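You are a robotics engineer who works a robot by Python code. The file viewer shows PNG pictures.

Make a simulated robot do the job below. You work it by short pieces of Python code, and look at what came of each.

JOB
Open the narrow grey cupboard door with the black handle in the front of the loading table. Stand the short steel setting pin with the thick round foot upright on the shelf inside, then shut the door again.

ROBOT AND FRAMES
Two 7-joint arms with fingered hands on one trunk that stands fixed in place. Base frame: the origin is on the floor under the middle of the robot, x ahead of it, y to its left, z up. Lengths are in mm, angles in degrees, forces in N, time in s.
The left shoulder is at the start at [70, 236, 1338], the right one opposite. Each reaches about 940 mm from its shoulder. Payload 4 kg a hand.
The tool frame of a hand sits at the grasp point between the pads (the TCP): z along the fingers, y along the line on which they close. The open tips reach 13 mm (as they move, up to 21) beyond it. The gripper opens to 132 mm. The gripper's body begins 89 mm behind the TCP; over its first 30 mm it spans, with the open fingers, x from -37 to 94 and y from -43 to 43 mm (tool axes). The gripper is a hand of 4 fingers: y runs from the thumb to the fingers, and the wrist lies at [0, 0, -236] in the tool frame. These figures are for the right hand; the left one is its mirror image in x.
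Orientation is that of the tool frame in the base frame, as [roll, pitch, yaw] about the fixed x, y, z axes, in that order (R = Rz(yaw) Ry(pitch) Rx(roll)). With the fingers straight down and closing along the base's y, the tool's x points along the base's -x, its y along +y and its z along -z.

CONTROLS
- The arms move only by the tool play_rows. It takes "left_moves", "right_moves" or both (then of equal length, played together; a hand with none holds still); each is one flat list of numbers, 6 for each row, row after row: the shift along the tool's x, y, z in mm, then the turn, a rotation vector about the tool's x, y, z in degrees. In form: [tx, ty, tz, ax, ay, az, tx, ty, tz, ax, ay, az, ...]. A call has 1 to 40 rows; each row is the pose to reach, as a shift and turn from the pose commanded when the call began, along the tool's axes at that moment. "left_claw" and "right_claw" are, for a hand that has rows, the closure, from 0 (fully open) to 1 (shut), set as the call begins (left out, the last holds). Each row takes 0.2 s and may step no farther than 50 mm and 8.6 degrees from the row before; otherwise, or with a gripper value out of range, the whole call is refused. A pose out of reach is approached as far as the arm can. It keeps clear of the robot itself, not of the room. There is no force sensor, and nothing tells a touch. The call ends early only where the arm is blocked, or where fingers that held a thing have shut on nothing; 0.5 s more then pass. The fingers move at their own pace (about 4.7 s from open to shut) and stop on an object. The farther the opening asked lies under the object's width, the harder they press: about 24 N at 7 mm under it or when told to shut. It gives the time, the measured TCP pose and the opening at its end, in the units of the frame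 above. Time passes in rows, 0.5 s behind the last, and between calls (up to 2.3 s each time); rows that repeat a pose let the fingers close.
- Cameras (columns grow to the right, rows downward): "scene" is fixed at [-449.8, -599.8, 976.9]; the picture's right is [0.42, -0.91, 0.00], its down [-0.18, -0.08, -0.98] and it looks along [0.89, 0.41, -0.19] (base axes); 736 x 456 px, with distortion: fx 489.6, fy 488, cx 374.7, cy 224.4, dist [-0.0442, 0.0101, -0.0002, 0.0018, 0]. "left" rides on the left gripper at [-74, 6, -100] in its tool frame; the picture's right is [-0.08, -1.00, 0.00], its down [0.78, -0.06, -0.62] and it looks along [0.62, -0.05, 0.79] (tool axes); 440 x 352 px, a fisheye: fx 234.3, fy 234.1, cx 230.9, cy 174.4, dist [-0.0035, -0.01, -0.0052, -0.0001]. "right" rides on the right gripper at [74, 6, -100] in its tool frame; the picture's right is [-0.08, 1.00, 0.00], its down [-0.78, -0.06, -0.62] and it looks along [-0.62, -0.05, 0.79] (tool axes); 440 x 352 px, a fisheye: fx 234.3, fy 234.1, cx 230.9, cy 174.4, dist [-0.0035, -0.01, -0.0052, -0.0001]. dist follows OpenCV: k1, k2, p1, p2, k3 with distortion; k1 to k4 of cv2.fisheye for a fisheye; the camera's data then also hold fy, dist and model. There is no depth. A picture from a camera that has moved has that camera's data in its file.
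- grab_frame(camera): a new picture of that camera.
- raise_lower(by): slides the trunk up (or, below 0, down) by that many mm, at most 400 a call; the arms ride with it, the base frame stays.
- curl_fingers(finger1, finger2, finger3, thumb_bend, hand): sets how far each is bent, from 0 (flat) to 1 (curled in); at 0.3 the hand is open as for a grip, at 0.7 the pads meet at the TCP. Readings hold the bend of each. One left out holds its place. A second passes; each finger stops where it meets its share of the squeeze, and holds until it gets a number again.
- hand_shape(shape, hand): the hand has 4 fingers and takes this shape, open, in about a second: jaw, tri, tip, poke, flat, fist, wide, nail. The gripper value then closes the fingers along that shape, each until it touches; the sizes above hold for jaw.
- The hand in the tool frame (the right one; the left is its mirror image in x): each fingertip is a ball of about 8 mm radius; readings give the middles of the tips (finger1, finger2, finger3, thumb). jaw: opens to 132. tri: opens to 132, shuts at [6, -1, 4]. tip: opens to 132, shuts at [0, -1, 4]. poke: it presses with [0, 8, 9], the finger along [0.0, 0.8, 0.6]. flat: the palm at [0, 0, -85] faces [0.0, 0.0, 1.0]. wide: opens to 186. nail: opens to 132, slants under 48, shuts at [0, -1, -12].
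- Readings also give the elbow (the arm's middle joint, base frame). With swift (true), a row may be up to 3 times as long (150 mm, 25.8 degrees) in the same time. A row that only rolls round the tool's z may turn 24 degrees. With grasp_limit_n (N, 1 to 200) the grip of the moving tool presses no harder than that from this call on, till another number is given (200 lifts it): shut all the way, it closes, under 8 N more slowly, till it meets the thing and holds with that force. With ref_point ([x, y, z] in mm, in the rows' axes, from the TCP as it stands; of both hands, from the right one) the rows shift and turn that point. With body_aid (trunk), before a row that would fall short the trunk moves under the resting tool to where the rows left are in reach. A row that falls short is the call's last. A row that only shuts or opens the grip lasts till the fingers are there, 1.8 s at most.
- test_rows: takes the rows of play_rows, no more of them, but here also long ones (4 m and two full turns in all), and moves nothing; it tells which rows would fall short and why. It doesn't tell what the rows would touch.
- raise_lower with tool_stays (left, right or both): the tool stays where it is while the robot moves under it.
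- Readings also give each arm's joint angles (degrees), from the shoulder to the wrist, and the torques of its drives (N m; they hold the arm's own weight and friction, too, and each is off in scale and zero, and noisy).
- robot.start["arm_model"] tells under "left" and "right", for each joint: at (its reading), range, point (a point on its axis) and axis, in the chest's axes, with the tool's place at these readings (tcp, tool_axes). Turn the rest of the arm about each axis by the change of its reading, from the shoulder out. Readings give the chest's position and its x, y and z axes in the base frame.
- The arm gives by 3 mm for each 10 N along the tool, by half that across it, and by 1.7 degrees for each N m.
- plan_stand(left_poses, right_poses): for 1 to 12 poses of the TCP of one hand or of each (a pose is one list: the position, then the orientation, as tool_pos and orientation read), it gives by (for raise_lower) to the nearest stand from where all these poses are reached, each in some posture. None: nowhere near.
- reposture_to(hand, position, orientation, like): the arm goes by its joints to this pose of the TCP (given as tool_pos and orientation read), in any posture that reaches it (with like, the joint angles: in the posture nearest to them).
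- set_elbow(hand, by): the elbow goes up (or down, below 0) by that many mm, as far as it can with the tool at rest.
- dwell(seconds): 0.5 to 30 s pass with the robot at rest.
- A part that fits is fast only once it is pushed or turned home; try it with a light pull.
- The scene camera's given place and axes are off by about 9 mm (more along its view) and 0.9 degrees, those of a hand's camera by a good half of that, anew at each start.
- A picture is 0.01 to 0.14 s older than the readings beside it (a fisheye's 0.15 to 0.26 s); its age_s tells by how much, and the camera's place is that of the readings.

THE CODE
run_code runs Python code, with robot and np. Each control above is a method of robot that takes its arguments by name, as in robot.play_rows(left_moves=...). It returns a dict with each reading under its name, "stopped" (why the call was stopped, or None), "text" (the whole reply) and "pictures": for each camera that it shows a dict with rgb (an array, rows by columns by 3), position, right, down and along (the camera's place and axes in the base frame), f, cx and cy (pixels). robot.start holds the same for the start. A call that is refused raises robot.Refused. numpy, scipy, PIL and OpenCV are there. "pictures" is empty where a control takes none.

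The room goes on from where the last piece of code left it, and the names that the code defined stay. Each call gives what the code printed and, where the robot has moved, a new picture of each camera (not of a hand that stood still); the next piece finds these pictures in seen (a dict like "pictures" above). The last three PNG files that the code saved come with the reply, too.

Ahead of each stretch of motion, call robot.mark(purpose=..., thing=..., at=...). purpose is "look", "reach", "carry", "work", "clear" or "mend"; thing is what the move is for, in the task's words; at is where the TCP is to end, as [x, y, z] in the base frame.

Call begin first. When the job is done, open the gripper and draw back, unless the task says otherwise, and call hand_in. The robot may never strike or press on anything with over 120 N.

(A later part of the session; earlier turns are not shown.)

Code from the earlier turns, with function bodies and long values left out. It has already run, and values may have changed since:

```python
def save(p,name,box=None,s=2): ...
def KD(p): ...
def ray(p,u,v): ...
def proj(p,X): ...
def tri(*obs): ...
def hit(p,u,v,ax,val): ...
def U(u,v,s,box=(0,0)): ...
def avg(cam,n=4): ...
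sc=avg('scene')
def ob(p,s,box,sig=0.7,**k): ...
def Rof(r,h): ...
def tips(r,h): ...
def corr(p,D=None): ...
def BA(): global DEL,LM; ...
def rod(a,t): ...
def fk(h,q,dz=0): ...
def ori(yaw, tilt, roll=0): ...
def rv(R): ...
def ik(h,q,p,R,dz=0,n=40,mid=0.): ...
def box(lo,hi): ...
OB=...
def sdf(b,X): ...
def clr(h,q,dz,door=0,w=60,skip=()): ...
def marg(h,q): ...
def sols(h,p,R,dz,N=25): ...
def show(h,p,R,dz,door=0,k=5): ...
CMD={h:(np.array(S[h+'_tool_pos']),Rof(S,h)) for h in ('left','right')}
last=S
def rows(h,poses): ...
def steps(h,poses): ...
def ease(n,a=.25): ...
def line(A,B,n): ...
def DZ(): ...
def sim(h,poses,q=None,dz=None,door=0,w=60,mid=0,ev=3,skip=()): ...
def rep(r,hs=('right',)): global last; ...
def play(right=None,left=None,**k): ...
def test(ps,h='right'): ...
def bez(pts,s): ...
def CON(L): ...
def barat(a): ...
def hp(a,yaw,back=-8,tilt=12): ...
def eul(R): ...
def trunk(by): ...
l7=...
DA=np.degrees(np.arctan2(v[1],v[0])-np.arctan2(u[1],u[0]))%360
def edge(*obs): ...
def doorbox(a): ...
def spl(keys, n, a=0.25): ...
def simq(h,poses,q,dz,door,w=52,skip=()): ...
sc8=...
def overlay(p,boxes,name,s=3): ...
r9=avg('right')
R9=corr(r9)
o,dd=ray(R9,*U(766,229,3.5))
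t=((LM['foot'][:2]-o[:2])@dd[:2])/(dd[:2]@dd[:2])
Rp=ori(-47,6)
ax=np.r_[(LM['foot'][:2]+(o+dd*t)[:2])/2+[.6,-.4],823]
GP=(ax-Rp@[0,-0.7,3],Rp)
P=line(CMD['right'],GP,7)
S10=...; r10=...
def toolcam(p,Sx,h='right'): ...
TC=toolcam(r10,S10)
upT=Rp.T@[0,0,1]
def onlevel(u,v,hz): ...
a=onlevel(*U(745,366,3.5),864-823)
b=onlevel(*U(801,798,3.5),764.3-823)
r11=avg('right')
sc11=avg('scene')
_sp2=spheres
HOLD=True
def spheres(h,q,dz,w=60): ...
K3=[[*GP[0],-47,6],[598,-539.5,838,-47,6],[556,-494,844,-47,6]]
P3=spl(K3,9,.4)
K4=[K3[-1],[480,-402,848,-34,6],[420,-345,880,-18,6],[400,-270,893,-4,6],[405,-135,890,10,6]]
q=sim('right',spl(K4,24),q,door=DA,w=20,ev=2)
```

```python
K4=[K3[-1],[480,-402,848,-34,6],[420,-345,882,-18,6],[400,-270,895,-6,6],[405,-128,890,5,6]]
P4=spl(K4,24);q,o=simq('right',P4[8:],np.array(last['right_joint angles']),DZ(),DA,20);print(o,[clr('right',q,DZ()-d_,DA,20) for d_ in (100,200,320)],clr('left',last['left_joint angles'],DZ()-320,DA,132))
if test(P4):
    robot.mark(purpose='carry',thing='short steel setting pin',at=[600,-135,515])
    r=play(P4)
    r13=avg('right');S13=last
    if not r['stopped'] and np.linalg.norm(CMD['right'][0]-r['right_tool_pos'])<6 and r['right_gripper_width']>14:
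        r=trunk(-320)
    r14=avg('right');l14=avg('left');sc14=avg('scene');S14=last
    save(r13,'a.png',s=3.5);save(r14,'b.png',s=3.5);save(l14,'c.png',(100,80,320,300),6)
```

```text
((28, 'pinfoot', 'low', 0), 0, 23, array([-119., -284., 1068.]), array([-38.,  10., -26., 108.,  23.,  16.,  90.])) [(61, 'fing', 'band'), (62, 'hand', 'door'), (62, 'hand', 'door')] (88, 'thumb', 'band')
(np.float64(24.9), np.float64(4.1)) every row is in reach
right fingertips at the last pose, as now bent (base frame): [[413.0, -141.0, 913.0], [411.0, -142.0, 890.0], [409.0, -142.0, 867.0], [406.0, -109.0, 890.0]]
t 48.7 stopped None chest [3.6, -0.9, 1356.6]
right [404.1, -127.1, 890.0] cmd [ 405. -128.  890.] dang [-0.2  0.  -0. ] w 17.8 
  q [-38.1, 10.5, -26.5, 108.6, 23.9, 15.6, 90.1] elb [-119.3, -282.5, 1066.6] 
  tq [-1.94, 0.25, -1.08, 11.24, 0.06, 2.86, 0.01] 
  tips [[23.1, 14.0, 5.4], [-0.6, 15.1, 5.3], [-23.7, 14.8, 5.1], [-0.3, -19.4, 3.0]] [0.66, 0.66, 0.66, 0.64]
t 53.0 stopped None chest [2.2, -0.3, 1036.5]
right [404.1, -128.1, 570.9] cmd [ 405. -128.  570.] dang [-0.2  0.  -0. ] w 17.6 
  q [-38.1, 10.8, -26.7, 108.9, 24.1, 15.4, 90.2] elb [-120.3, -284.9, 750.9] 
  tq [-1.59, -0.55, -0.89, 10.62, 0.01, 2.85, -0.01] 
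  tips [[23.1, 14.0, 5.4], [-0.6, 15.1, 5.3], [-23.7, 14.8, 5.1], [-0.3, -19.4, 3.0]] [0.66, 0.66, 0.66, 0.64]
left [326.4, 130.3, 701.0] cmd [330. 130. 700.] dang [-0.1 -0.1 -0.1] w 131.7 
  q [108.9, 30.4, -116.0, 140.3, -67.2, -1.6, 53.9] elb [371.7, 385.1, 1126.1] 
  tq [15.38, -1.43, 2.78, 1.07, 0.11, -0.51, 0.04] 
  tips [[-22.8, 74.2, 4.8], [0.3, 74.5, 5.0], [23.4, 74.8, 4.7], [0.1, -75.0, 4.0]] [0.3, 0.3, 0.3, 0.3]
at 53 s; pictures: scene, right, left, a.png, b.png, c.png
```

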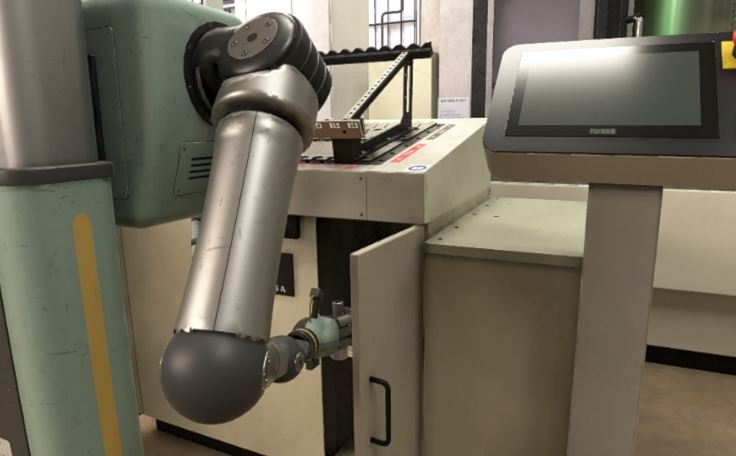

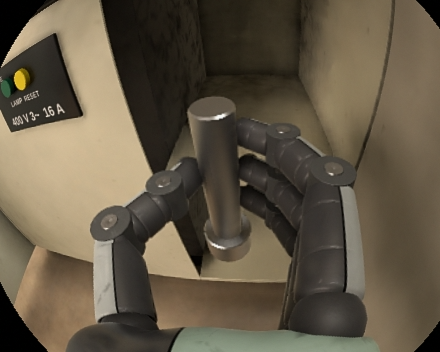

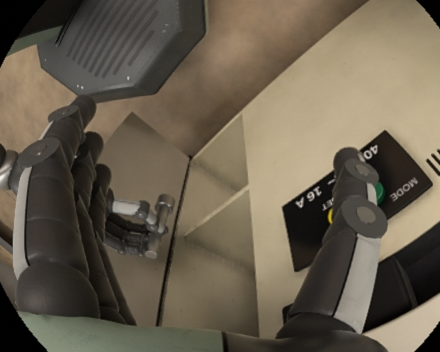

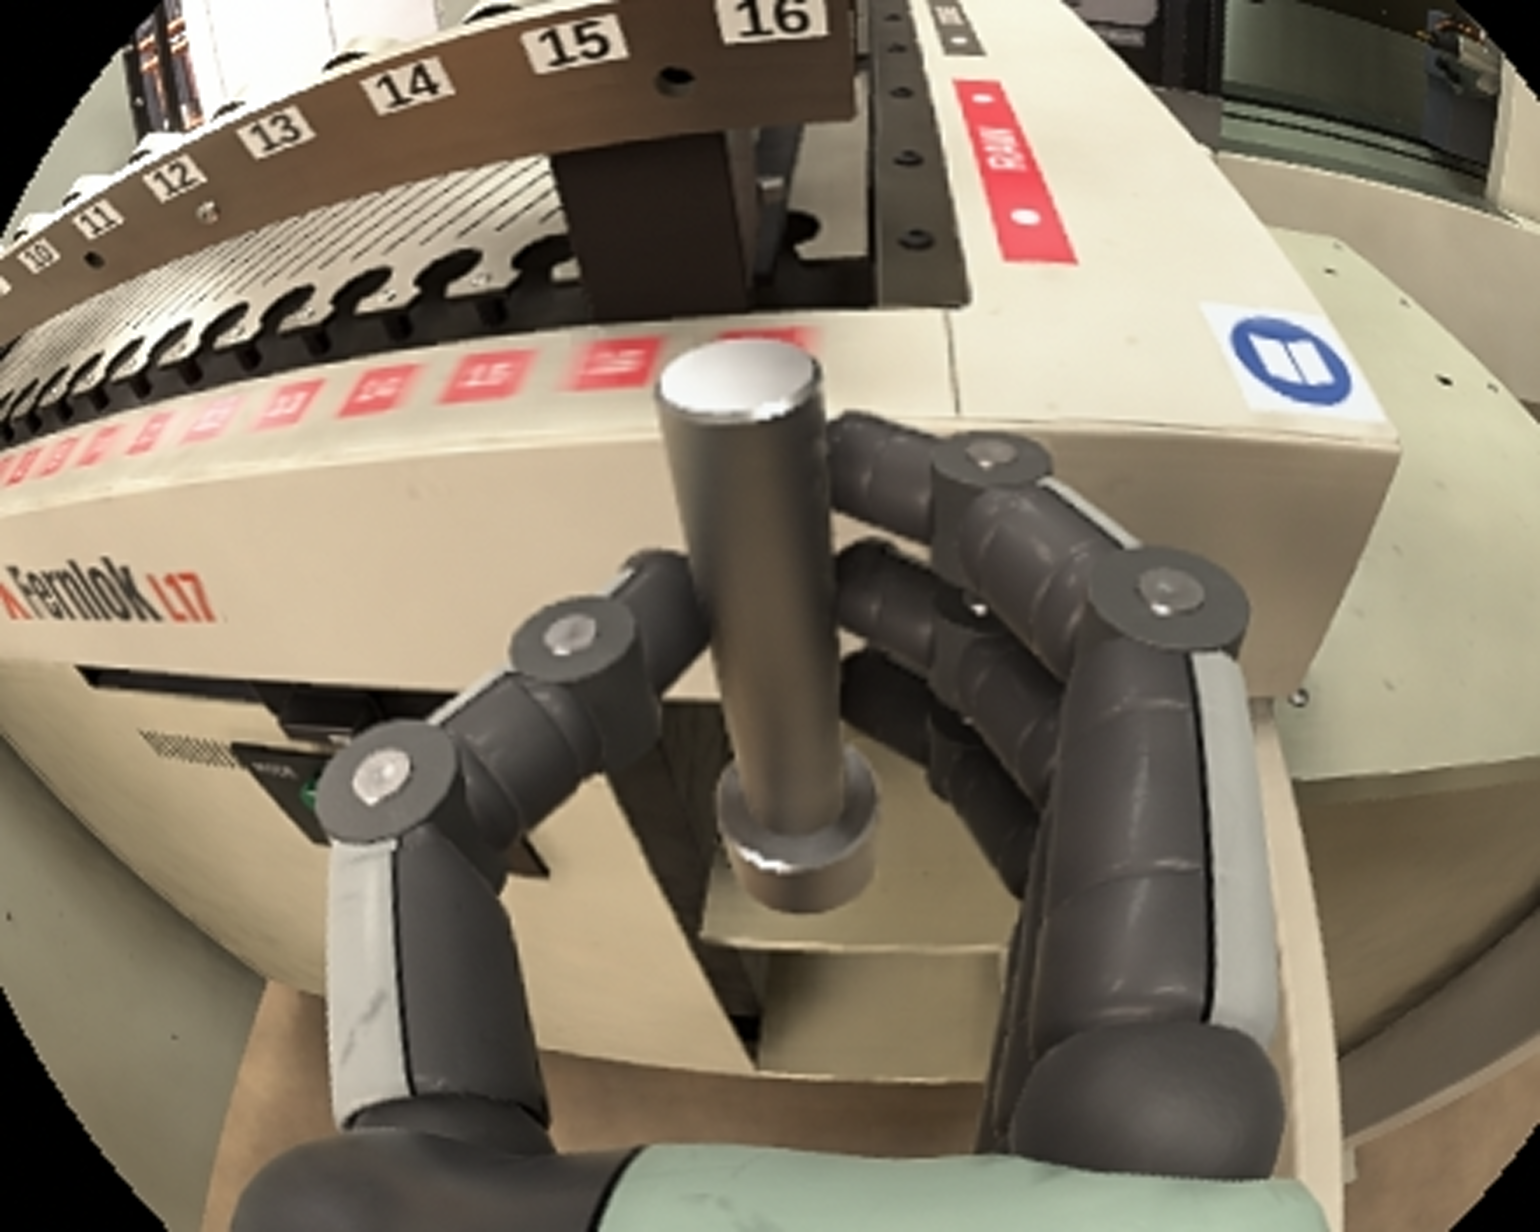

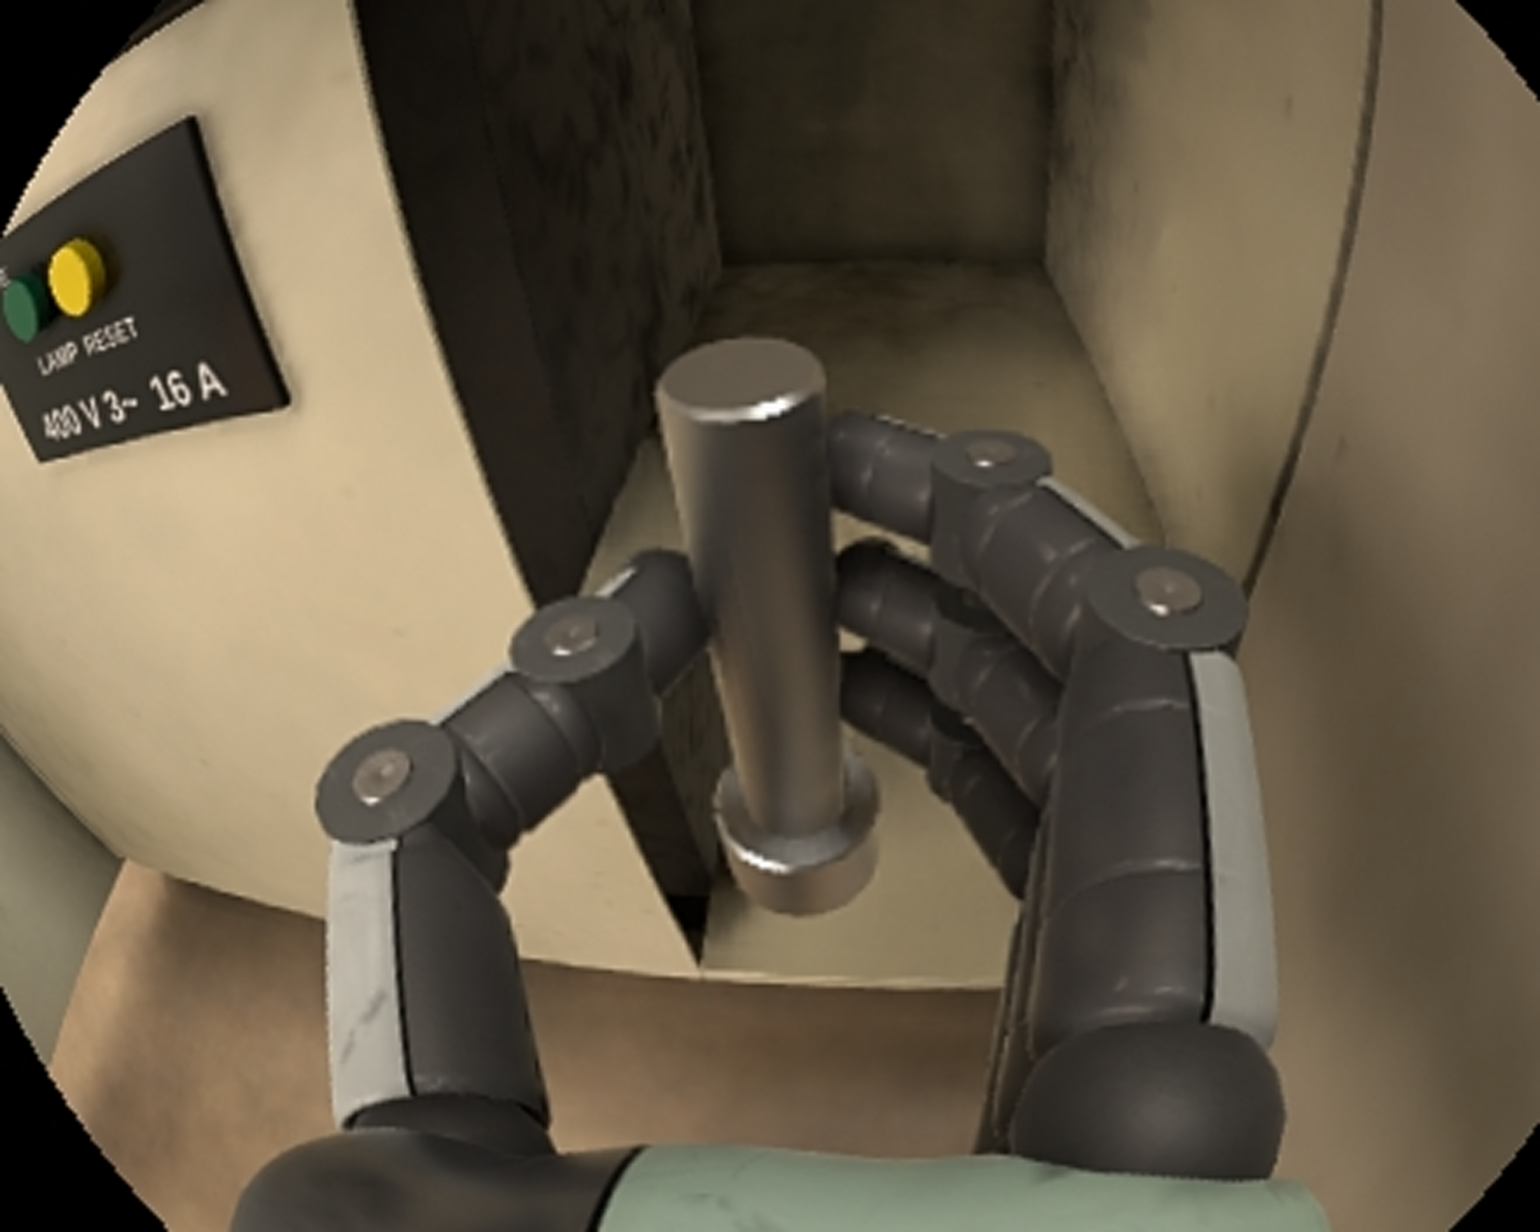

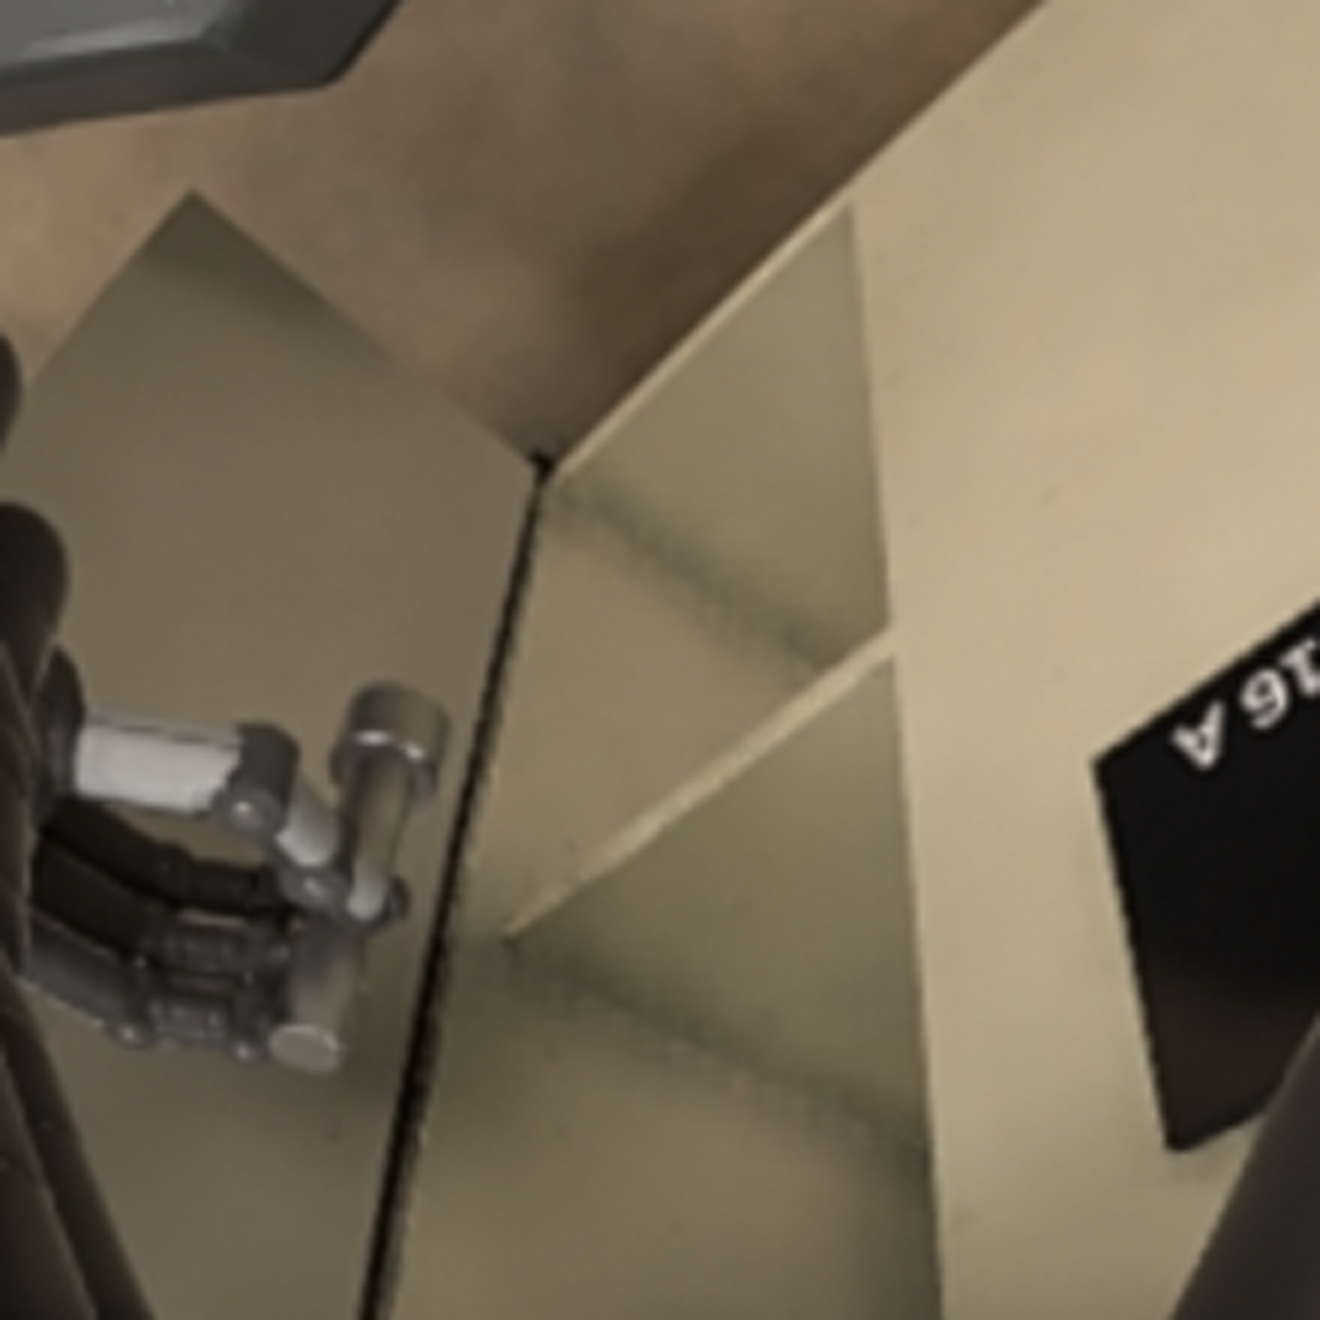

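```python
ob(r14,3.5,(0,0),pLR=(291,405),pLL=(40,462),pUR=(194,116))
ob(l14,6,(100,80),pLR=(1092,764),pUR=(1172,1155))
ob(r13,3.5,(0,0),blue=(1291,361),rh=(676,81),k1=(915,239),k2=(907,158),redL=(1004,261),redR=(1079,264),s1=(1299,697),pLR=(549,877),pUL=(231,744))
BA();print({k:LM[k] for k in ('s1','s2','foot','pLR','hT')})
C,R13,R14,L14,L7=map(corr,(sc,r13,r14,l14,l7))
eo=[(C,*U(262,668,4,(260,180))),(C,*U(368,685,4,(260,180))),(L7,*U(943,634,4.5,(40,40))),(L7,*U(664,853,4.5,(40,40))),(L14,*U(892,653,6,(100,80))),(L14,*U(507,939,6,(100,80))),(R13,*U(720,941,3.5)),(R13,*U(900,947,3.5)),(R14,*U(852,639,3.5))]
print(edge(*eo))
print('back',[hit(R14,*U(u,v,3.5),2,433) for u,v in [(722,270),(1045,265),(1160,535),(585,590)]])
print('pin',tri((R14,*U(741,380,3.5)),(L14,*U(304,1047,6,(100,80)))),tri((R14,*U(798,805,3.5)),(L14,*U(384,767,6,(100,80)))))
save(sc8,'a.png',(310,320,370,370),16);save(r14,'b.png',(200,140,300,220),10)
```

```text
right {'rt2': (1.5, -0.8)}
scene {}
left {'topc': (-1.4, 0.2), 'lt0': (-3.2, 1.5), 'lt1': (-3.1, 1.8), 'lt2': (-3.4, 2.2)}
right {'rt0_1': (2.6, 1.3), 'rt1_1': (2.6, 0.2), 'rt2_1': (2.3, 2.1), 'rt3_1': (0.5, 2.5)}
left {'rt3_1': (-2.8, 1.2)}
right {}
left {}
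right {}
right {}
right {}
right {}
left {}
right {}
{'scene': [-1.9, 4.53, 12.59, -0.23, 0.37, 0.77], 'right': [5.93, -2.12, -5.59, 0.14, 0.13, -0.1], 'left': [7.04, 4.27, 7.8, -0.39, 0.28, -0.1]}
{'s1': array([ 509.6, -313.4,  740.5]), 's2': array([ 640.9, -313.6,  740.2]), 'foot': array([ 601.9, -542.5,  751.9]), 'pLR': array([514.3,  53.3, 563.7]), 'hT': array([498.9, -45.9, 540.9])}
(array([538.2, 433.6]), array([ 0.1, -2.1, -3. , -2.5, -0.2,  0.7,  0.9,  0.2,  5.7]))
back [array([943.3, -12. , 433. ]), array([ 941.6, -272.1,  433. ]), array([ 595.6, -269.1,  433. ]), array([559.7, -13.1, 433. ])]
pin (array([ 405.2, -127.6,  612.3]), [0.2, 0.2]) (array([ 406.8, -126.2,  509.9]), [0.0, 0.0])
at 53 s; pictures: a.png, b.png
```

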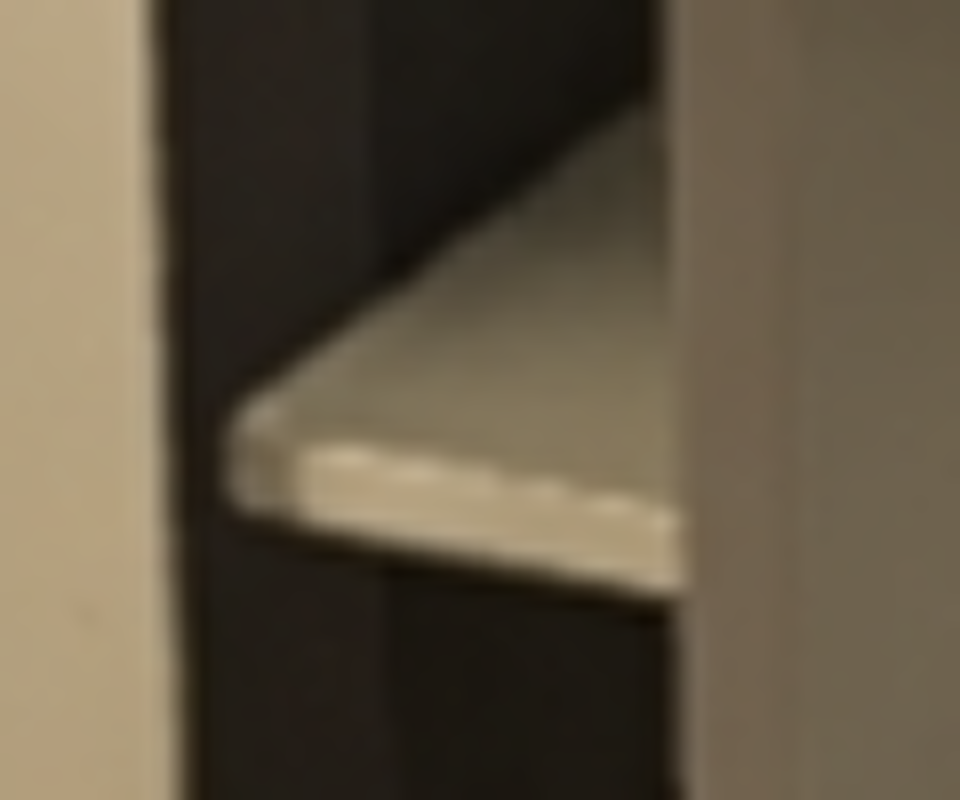

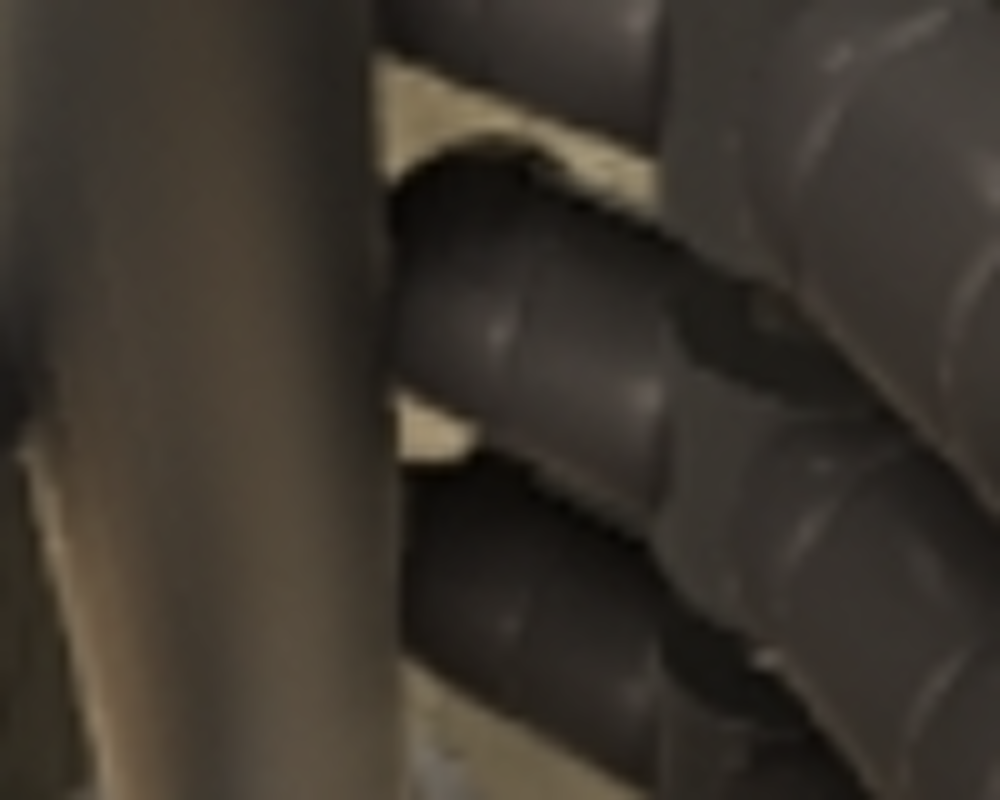

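```python
eo=[(C,*U(340,445,16,(310,320))),(C,*U(660,507,16,(310,320)))]+eo[2:8]
e_=edge(*eo);print(e_);SH=e_[0][1]
OB['table']=box([513,-8,0],[1200,660,775]);OB['wall']=box([513,-287,0],[1200,-264,775]);OB['shelf']=box([537,-264,420],[940,-8,SH])
K5=[[*CMD['right'][0],5,6],[520,-132,550,3,6],[605,-136,536,2,6],[610,-136,SH+84+7,2,6]]
P5=spl(K5,13,.35);sim('right',P5,door=DA,w=20,ev=2)
if test(P5):
    robot.mark(purpose='carry',thing='short steel setting pin',at=[610,-136,float(SH+84)])
    r=play(P5)
    r15=avg('right');l15=avg('left');S15=last
    save(r15,'a.png',s=3.5);save(l15,'b.png',(170,170,290,320),8)
```

```text
(array([538.1, 434.9]), array([ 0.3,  0.2, -2.3, -1.9,  0.5,  1.4,  1.3,  0.6]))
0 [ 408. -128.  570.] [-37.  11. -27. 108.  24.  15.  90.] e 0 elb [-116. -286.  746.] (62, 'hand', 'door')
2 [ 430. -129.  566.] [-34.  10. -26. 106.  23.  14.  91.] e 0 elb [-100. -280.  735.] (56, 'wr', 'door')
4 [ 473. -130.  558.] [-28.   8. -25. 101.  22.  11.  92.] e 0 elb [ -66. -269.  717.] (49, 'wr', 'door')
6 [ 523. -132.  550.] [-20.   6. -23.  95.  21.  10.  93.] e 0 elb [ -24. -258.  702.] (27, 'pinfoot', 'shelf')
8 [ 578. -135.  544.] [-12.   4. -22.  88.  20.   9.  94.] e 0 elb [  24. -247.  691.] (20, 'pinfoot', 'shelf')
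10 [ 605. -136.  536.] [ -8.   3. -21.  82.  19.   9.  95.] e 0 elb [  51. -241.  688.] (12, 'pinfoot', 'shelf')
12 [ 610. -136.  526.] [ -6.   2. -21.  79.  19.  11.  95.] e 0 elb [  60. -238.  688.] (2, 'pinfoot', 'shelf')
(np.float64(27.7), np.float64(0.4)) every row is in reach
right fingertips at the last pose, as now bent (base frame): [[618.0, -149.0, 549.0], [615.0, -150.0, 526.0], [613.0, -150.0, 503.0], [612.0, -116.0, 526.0]]
t 56.2 stopped None chest [3.4, -0.1, 1035.5]
right [610.6, -135.7, 526.4] cmd [ 610.  -136.   525.9] dang [-0.  -0.1 -0.1] w 17.6 
  q [-6.9, 2.2, -20.6, 79.9, 18.9, 10.6, 95.0] elb [57.7, -238.0, 687.2] 
  tq [9.19, -2.02, 0.29, 11.23, 0.44, 2.74, 0.0] 
  tips [[23.1, 14.0, 5.4], [-0.6, 15.1, 5.3], [-23.7, 14.8, 5.1], [-0.3, -19.4, 3.0]] [0.66, 0.66, 0.66, 0.64]
at 56 s; pictures: scene, right, a.png, b.png
```

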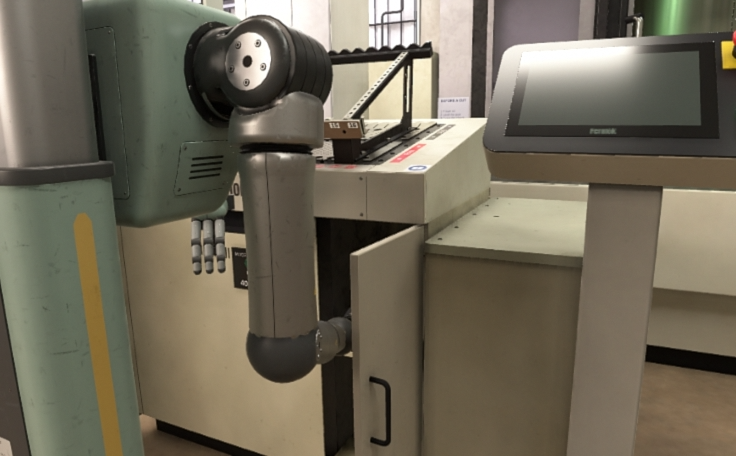

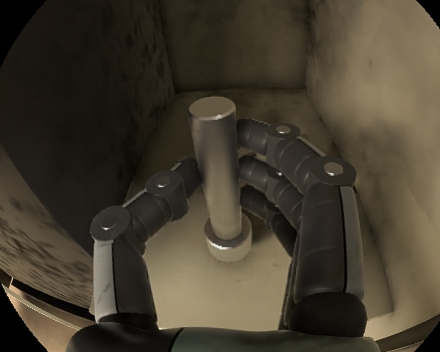

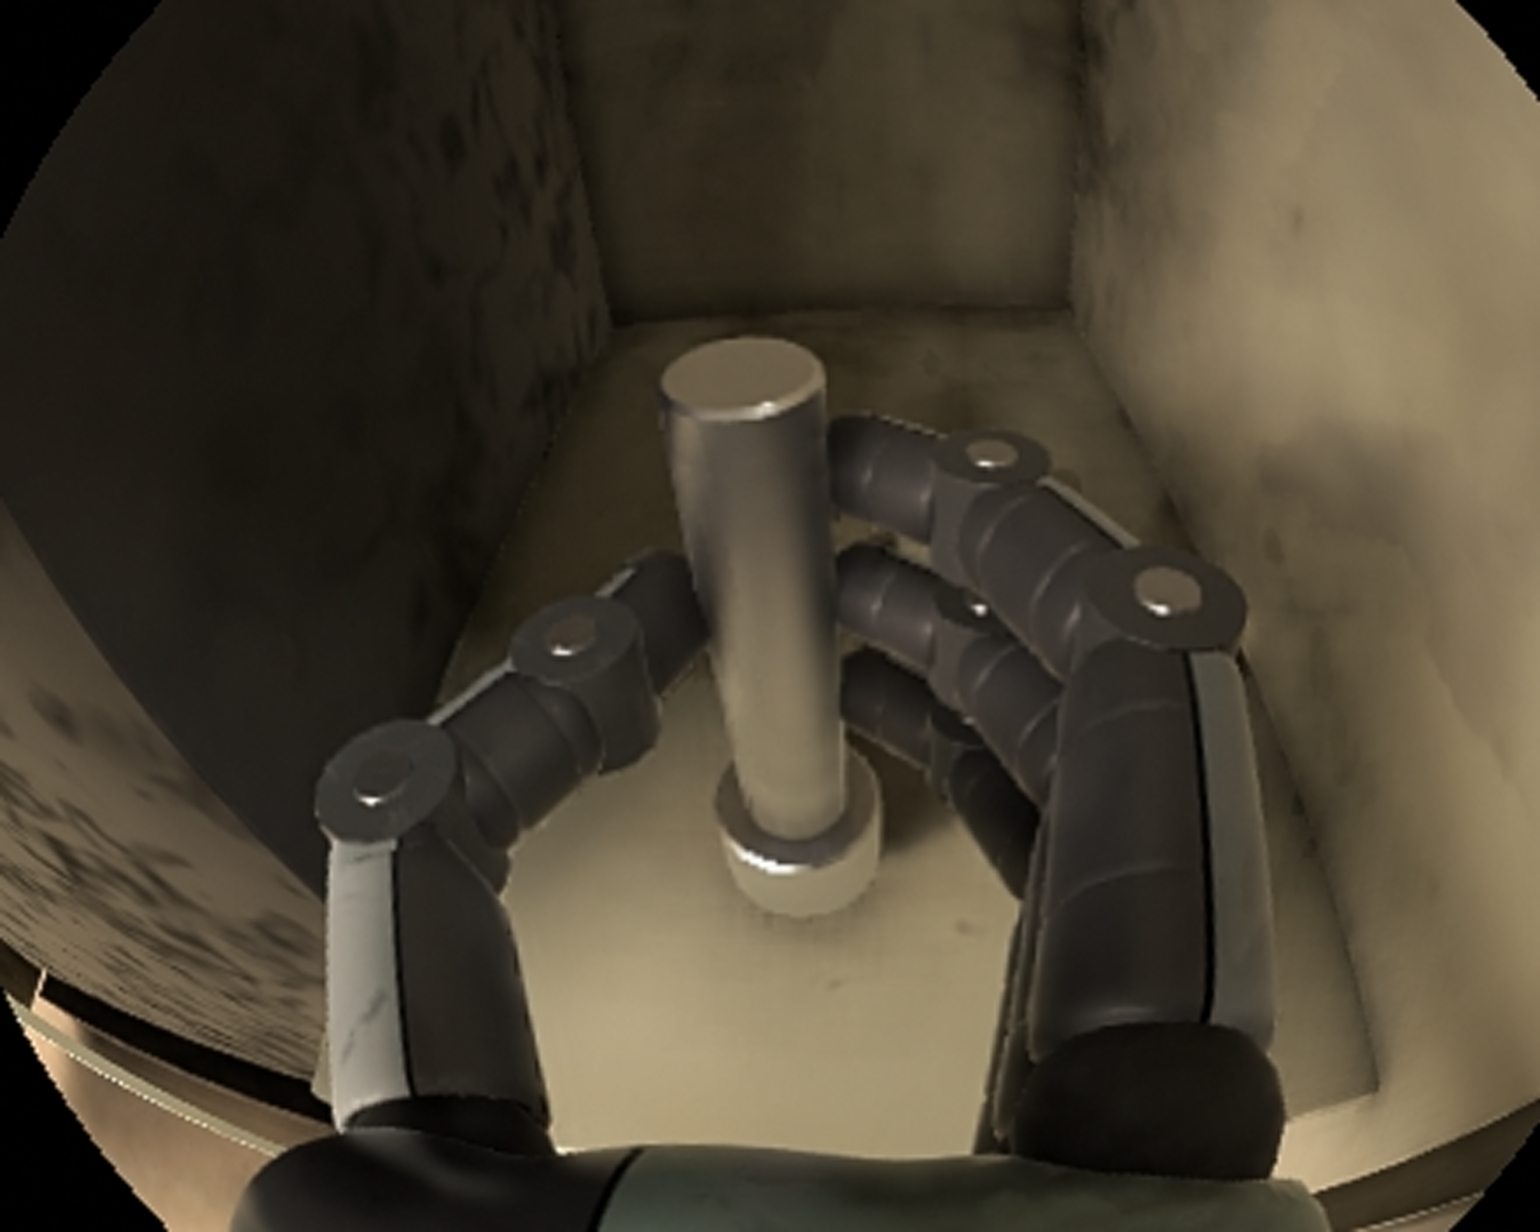

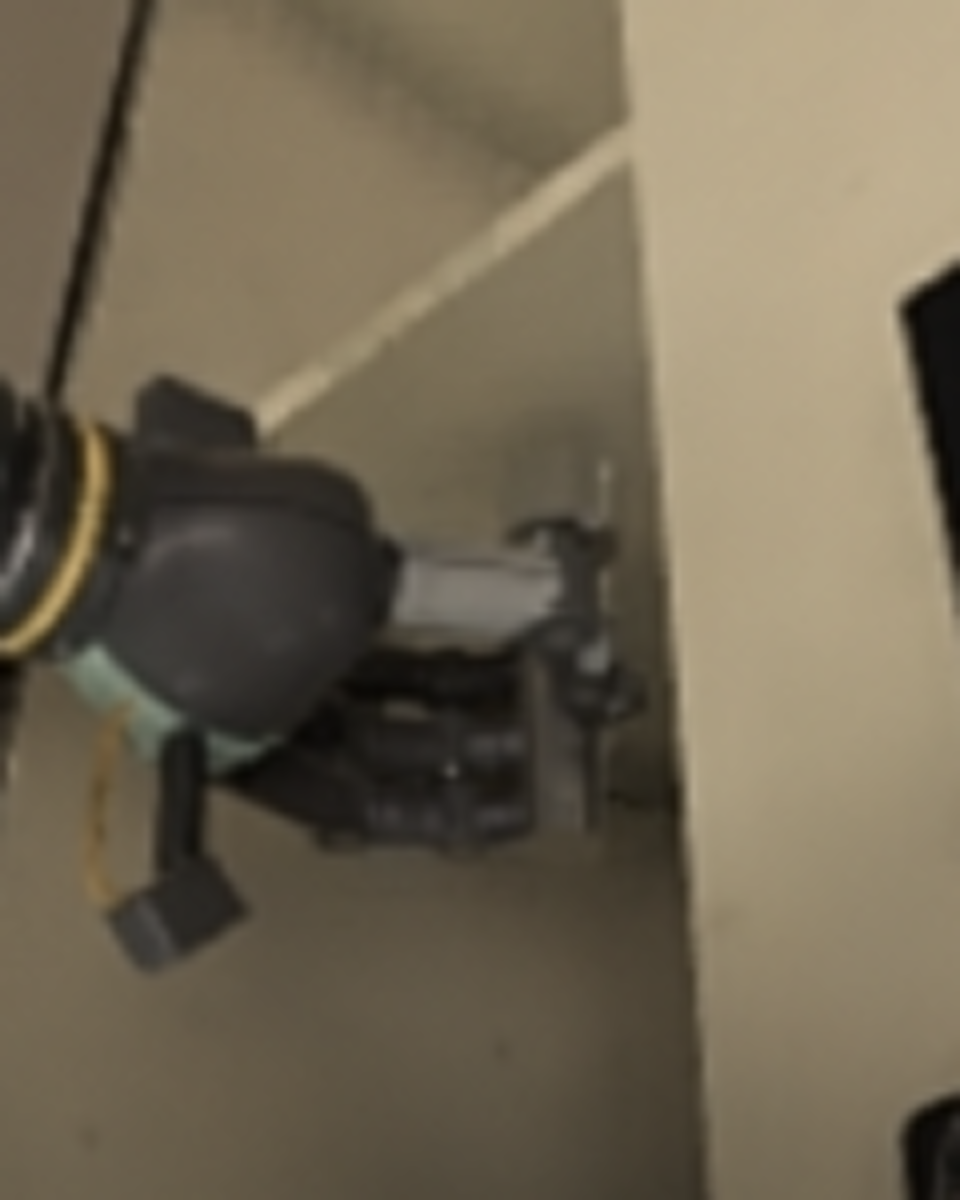

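```python
R15=corr(r15)
print(edge(*(eo+[(R15,*U(1378,1090,3.5)),(R15,*U(1295,1118,3.5))])),tri((R15,*U(1378,1090,3.5)),(L14,*U(507,939,6,(100,80)))),tri((R15,*U(313,1092,3.5)),(C,*U(228,428,16,(310,320)))))
robot.mark(purpose='carry',thing='short steel setting pin',at=[610,-136,518])
A=CMD['right'];r=play(line(A,(A[0]-[0,0,8],A[1]),4,.4))
r16=avg('right');save(np.hstack([r15['rgb'][80:290,140:310],r16['rgb'][80:290,140:310]]),'a.png',s=4)
```

```text
(array([537.9, 435.2]), array([ 0.4,  0.3, -2.4, -2. ,  0.4,  1.3,  1.2,  0.5, -0.3,  0.5])) (array([ 539.3, -271.1,  430.2]), [0.9, 0.9]) (array([539.4, -10.6, 432.7]), [0.6, 0.6])
Traceback (most recent call last):
  File "code36", line 5, in <module>
    A=CMD['right'];r=play(line(A,(A[0]-[0,0,8],A[1]),4,.4))
                          ~~~~^^^^^^^^^^^^^^^^^^^^^^^^^^^^
TypeError: line() takes 3 positional arguments but 4 were given
at 56 s; pictures: none, as the robot has not moved
```

```python
robot.mark(purpose='carry',thing='short steel setting pin',at=[610,-136,516])
A=CMD['right'];r=play(line(A,(A[0]-[0,0,9.5],A[1]),4))
r16=avg('right');save(np.hstack([r15['rgb'][80:290,140:310],r16['rgb'][80:290,140:310]]),'a.png',s=4)
```

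```text
t 57.2 stopped None chest [3.3, 0.0, 1035.6]
right [609.9, -136.7, 517.7] cmd [ 610.  -136.   516.4] dang [-0.   0.  -0.1] w 17.6 
  q [-6.4, 1.8, -20.4, 77.8, 18.9, 12.2, 95.3] elb [59.3, -236.6, 685.9] 
  tq [8.07, -1.32, 0.3, 9.45, 0.27, 2.16, 0.09] 
  tips [[23.1, 14.0, 5.4], [-0.6, 15.1, 5.3], [-23.7, 14.8, 5.1], [-0.3, -19.4, 3.0]] [0.66, 0.66, 0.66, 0.64]
at 57 s; pictures: scene, right, a.png
```

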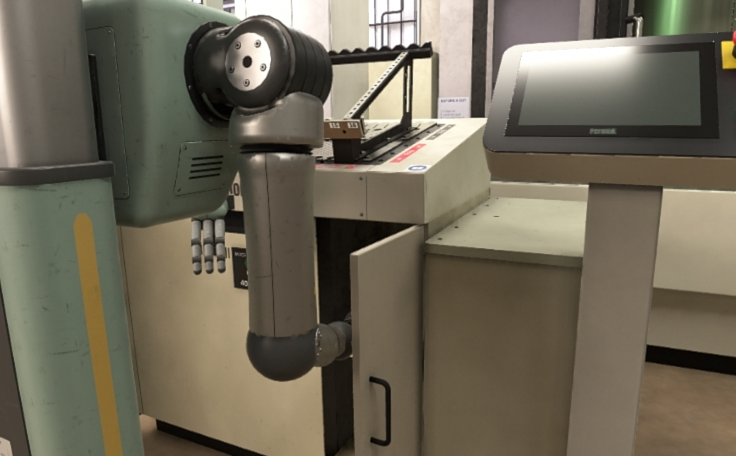

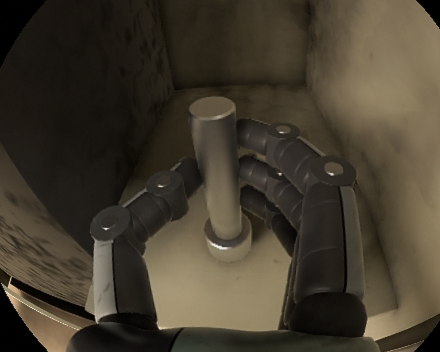

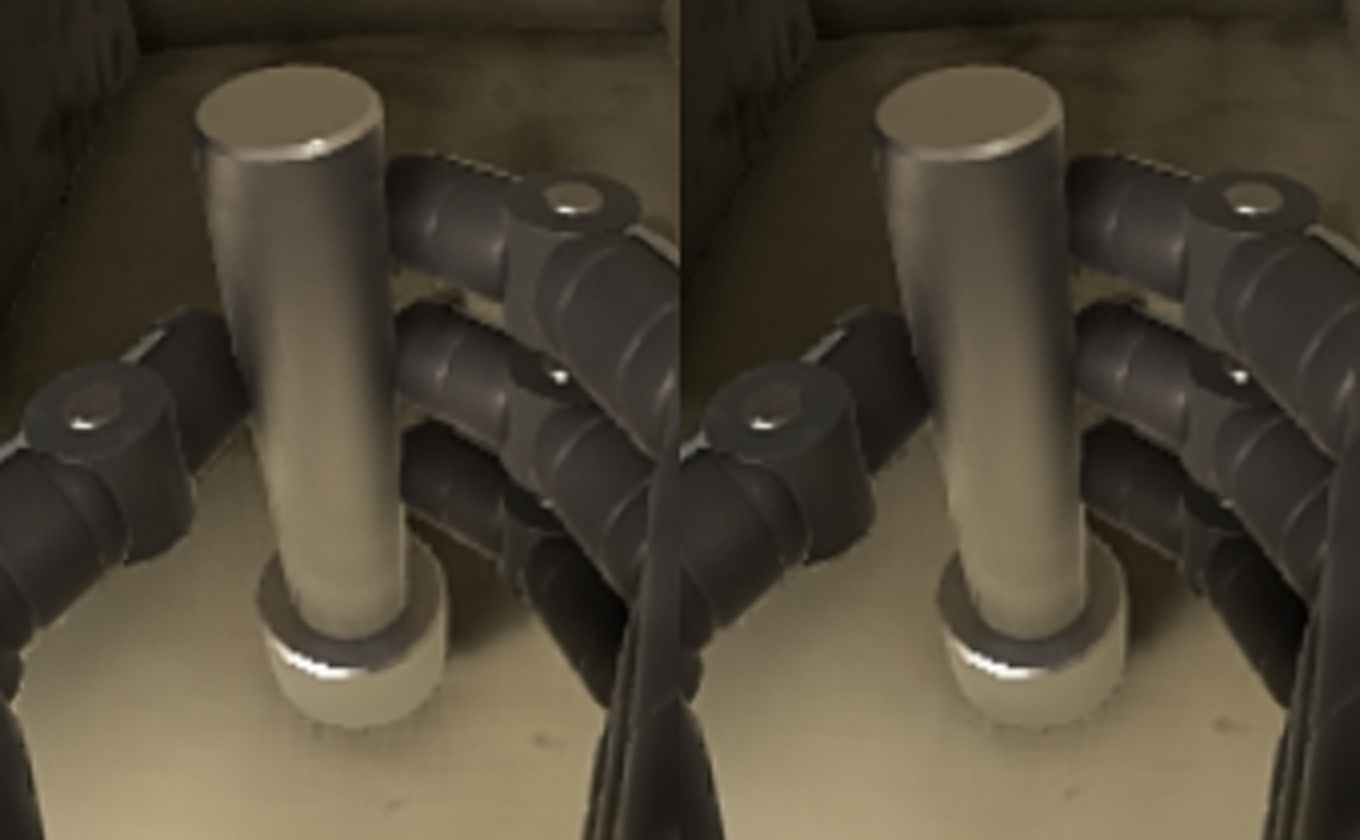

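```python
robot.mark(purpose='carry',thing='short steel setting pin',at=[610,-136,514])
A=CMD['right'];r=play(line(A,(A[0]-[0,0,2.5],A[1]),2))
r17=avg('right');save(np.hstack([r16['rgb'][80:290,140:310],r17['rgb'][80:290,140:310]]),'a.png',s=4)
```

```text
t 57.8 stopped None chest [2.9, 0.4, 1036.7]
right [609.8, -136.3, 517.5] cmd [ 610.  -136.   513.9] dang [-0.   0.1 -0.2] w 17.6 
  q [-6.3, 1.7, -20.4, 77.5, 18.9, 12.4, 95.3] elb [59.3, -236.6, 685.9] 
  tq [5.21, -1.87, -0.53, 6.81, -0.14, 0.65, 0.12] 
  tips [[23.1, 14.0, 5.4], [-0.6, 15.1, 5.3], [-23.7, 14.8, 5.1], [0.0, -18.0, 2.2]] [0.66, 0.66, 0.66, 0.64]
at 58 s; pictures: scene, a.png
```

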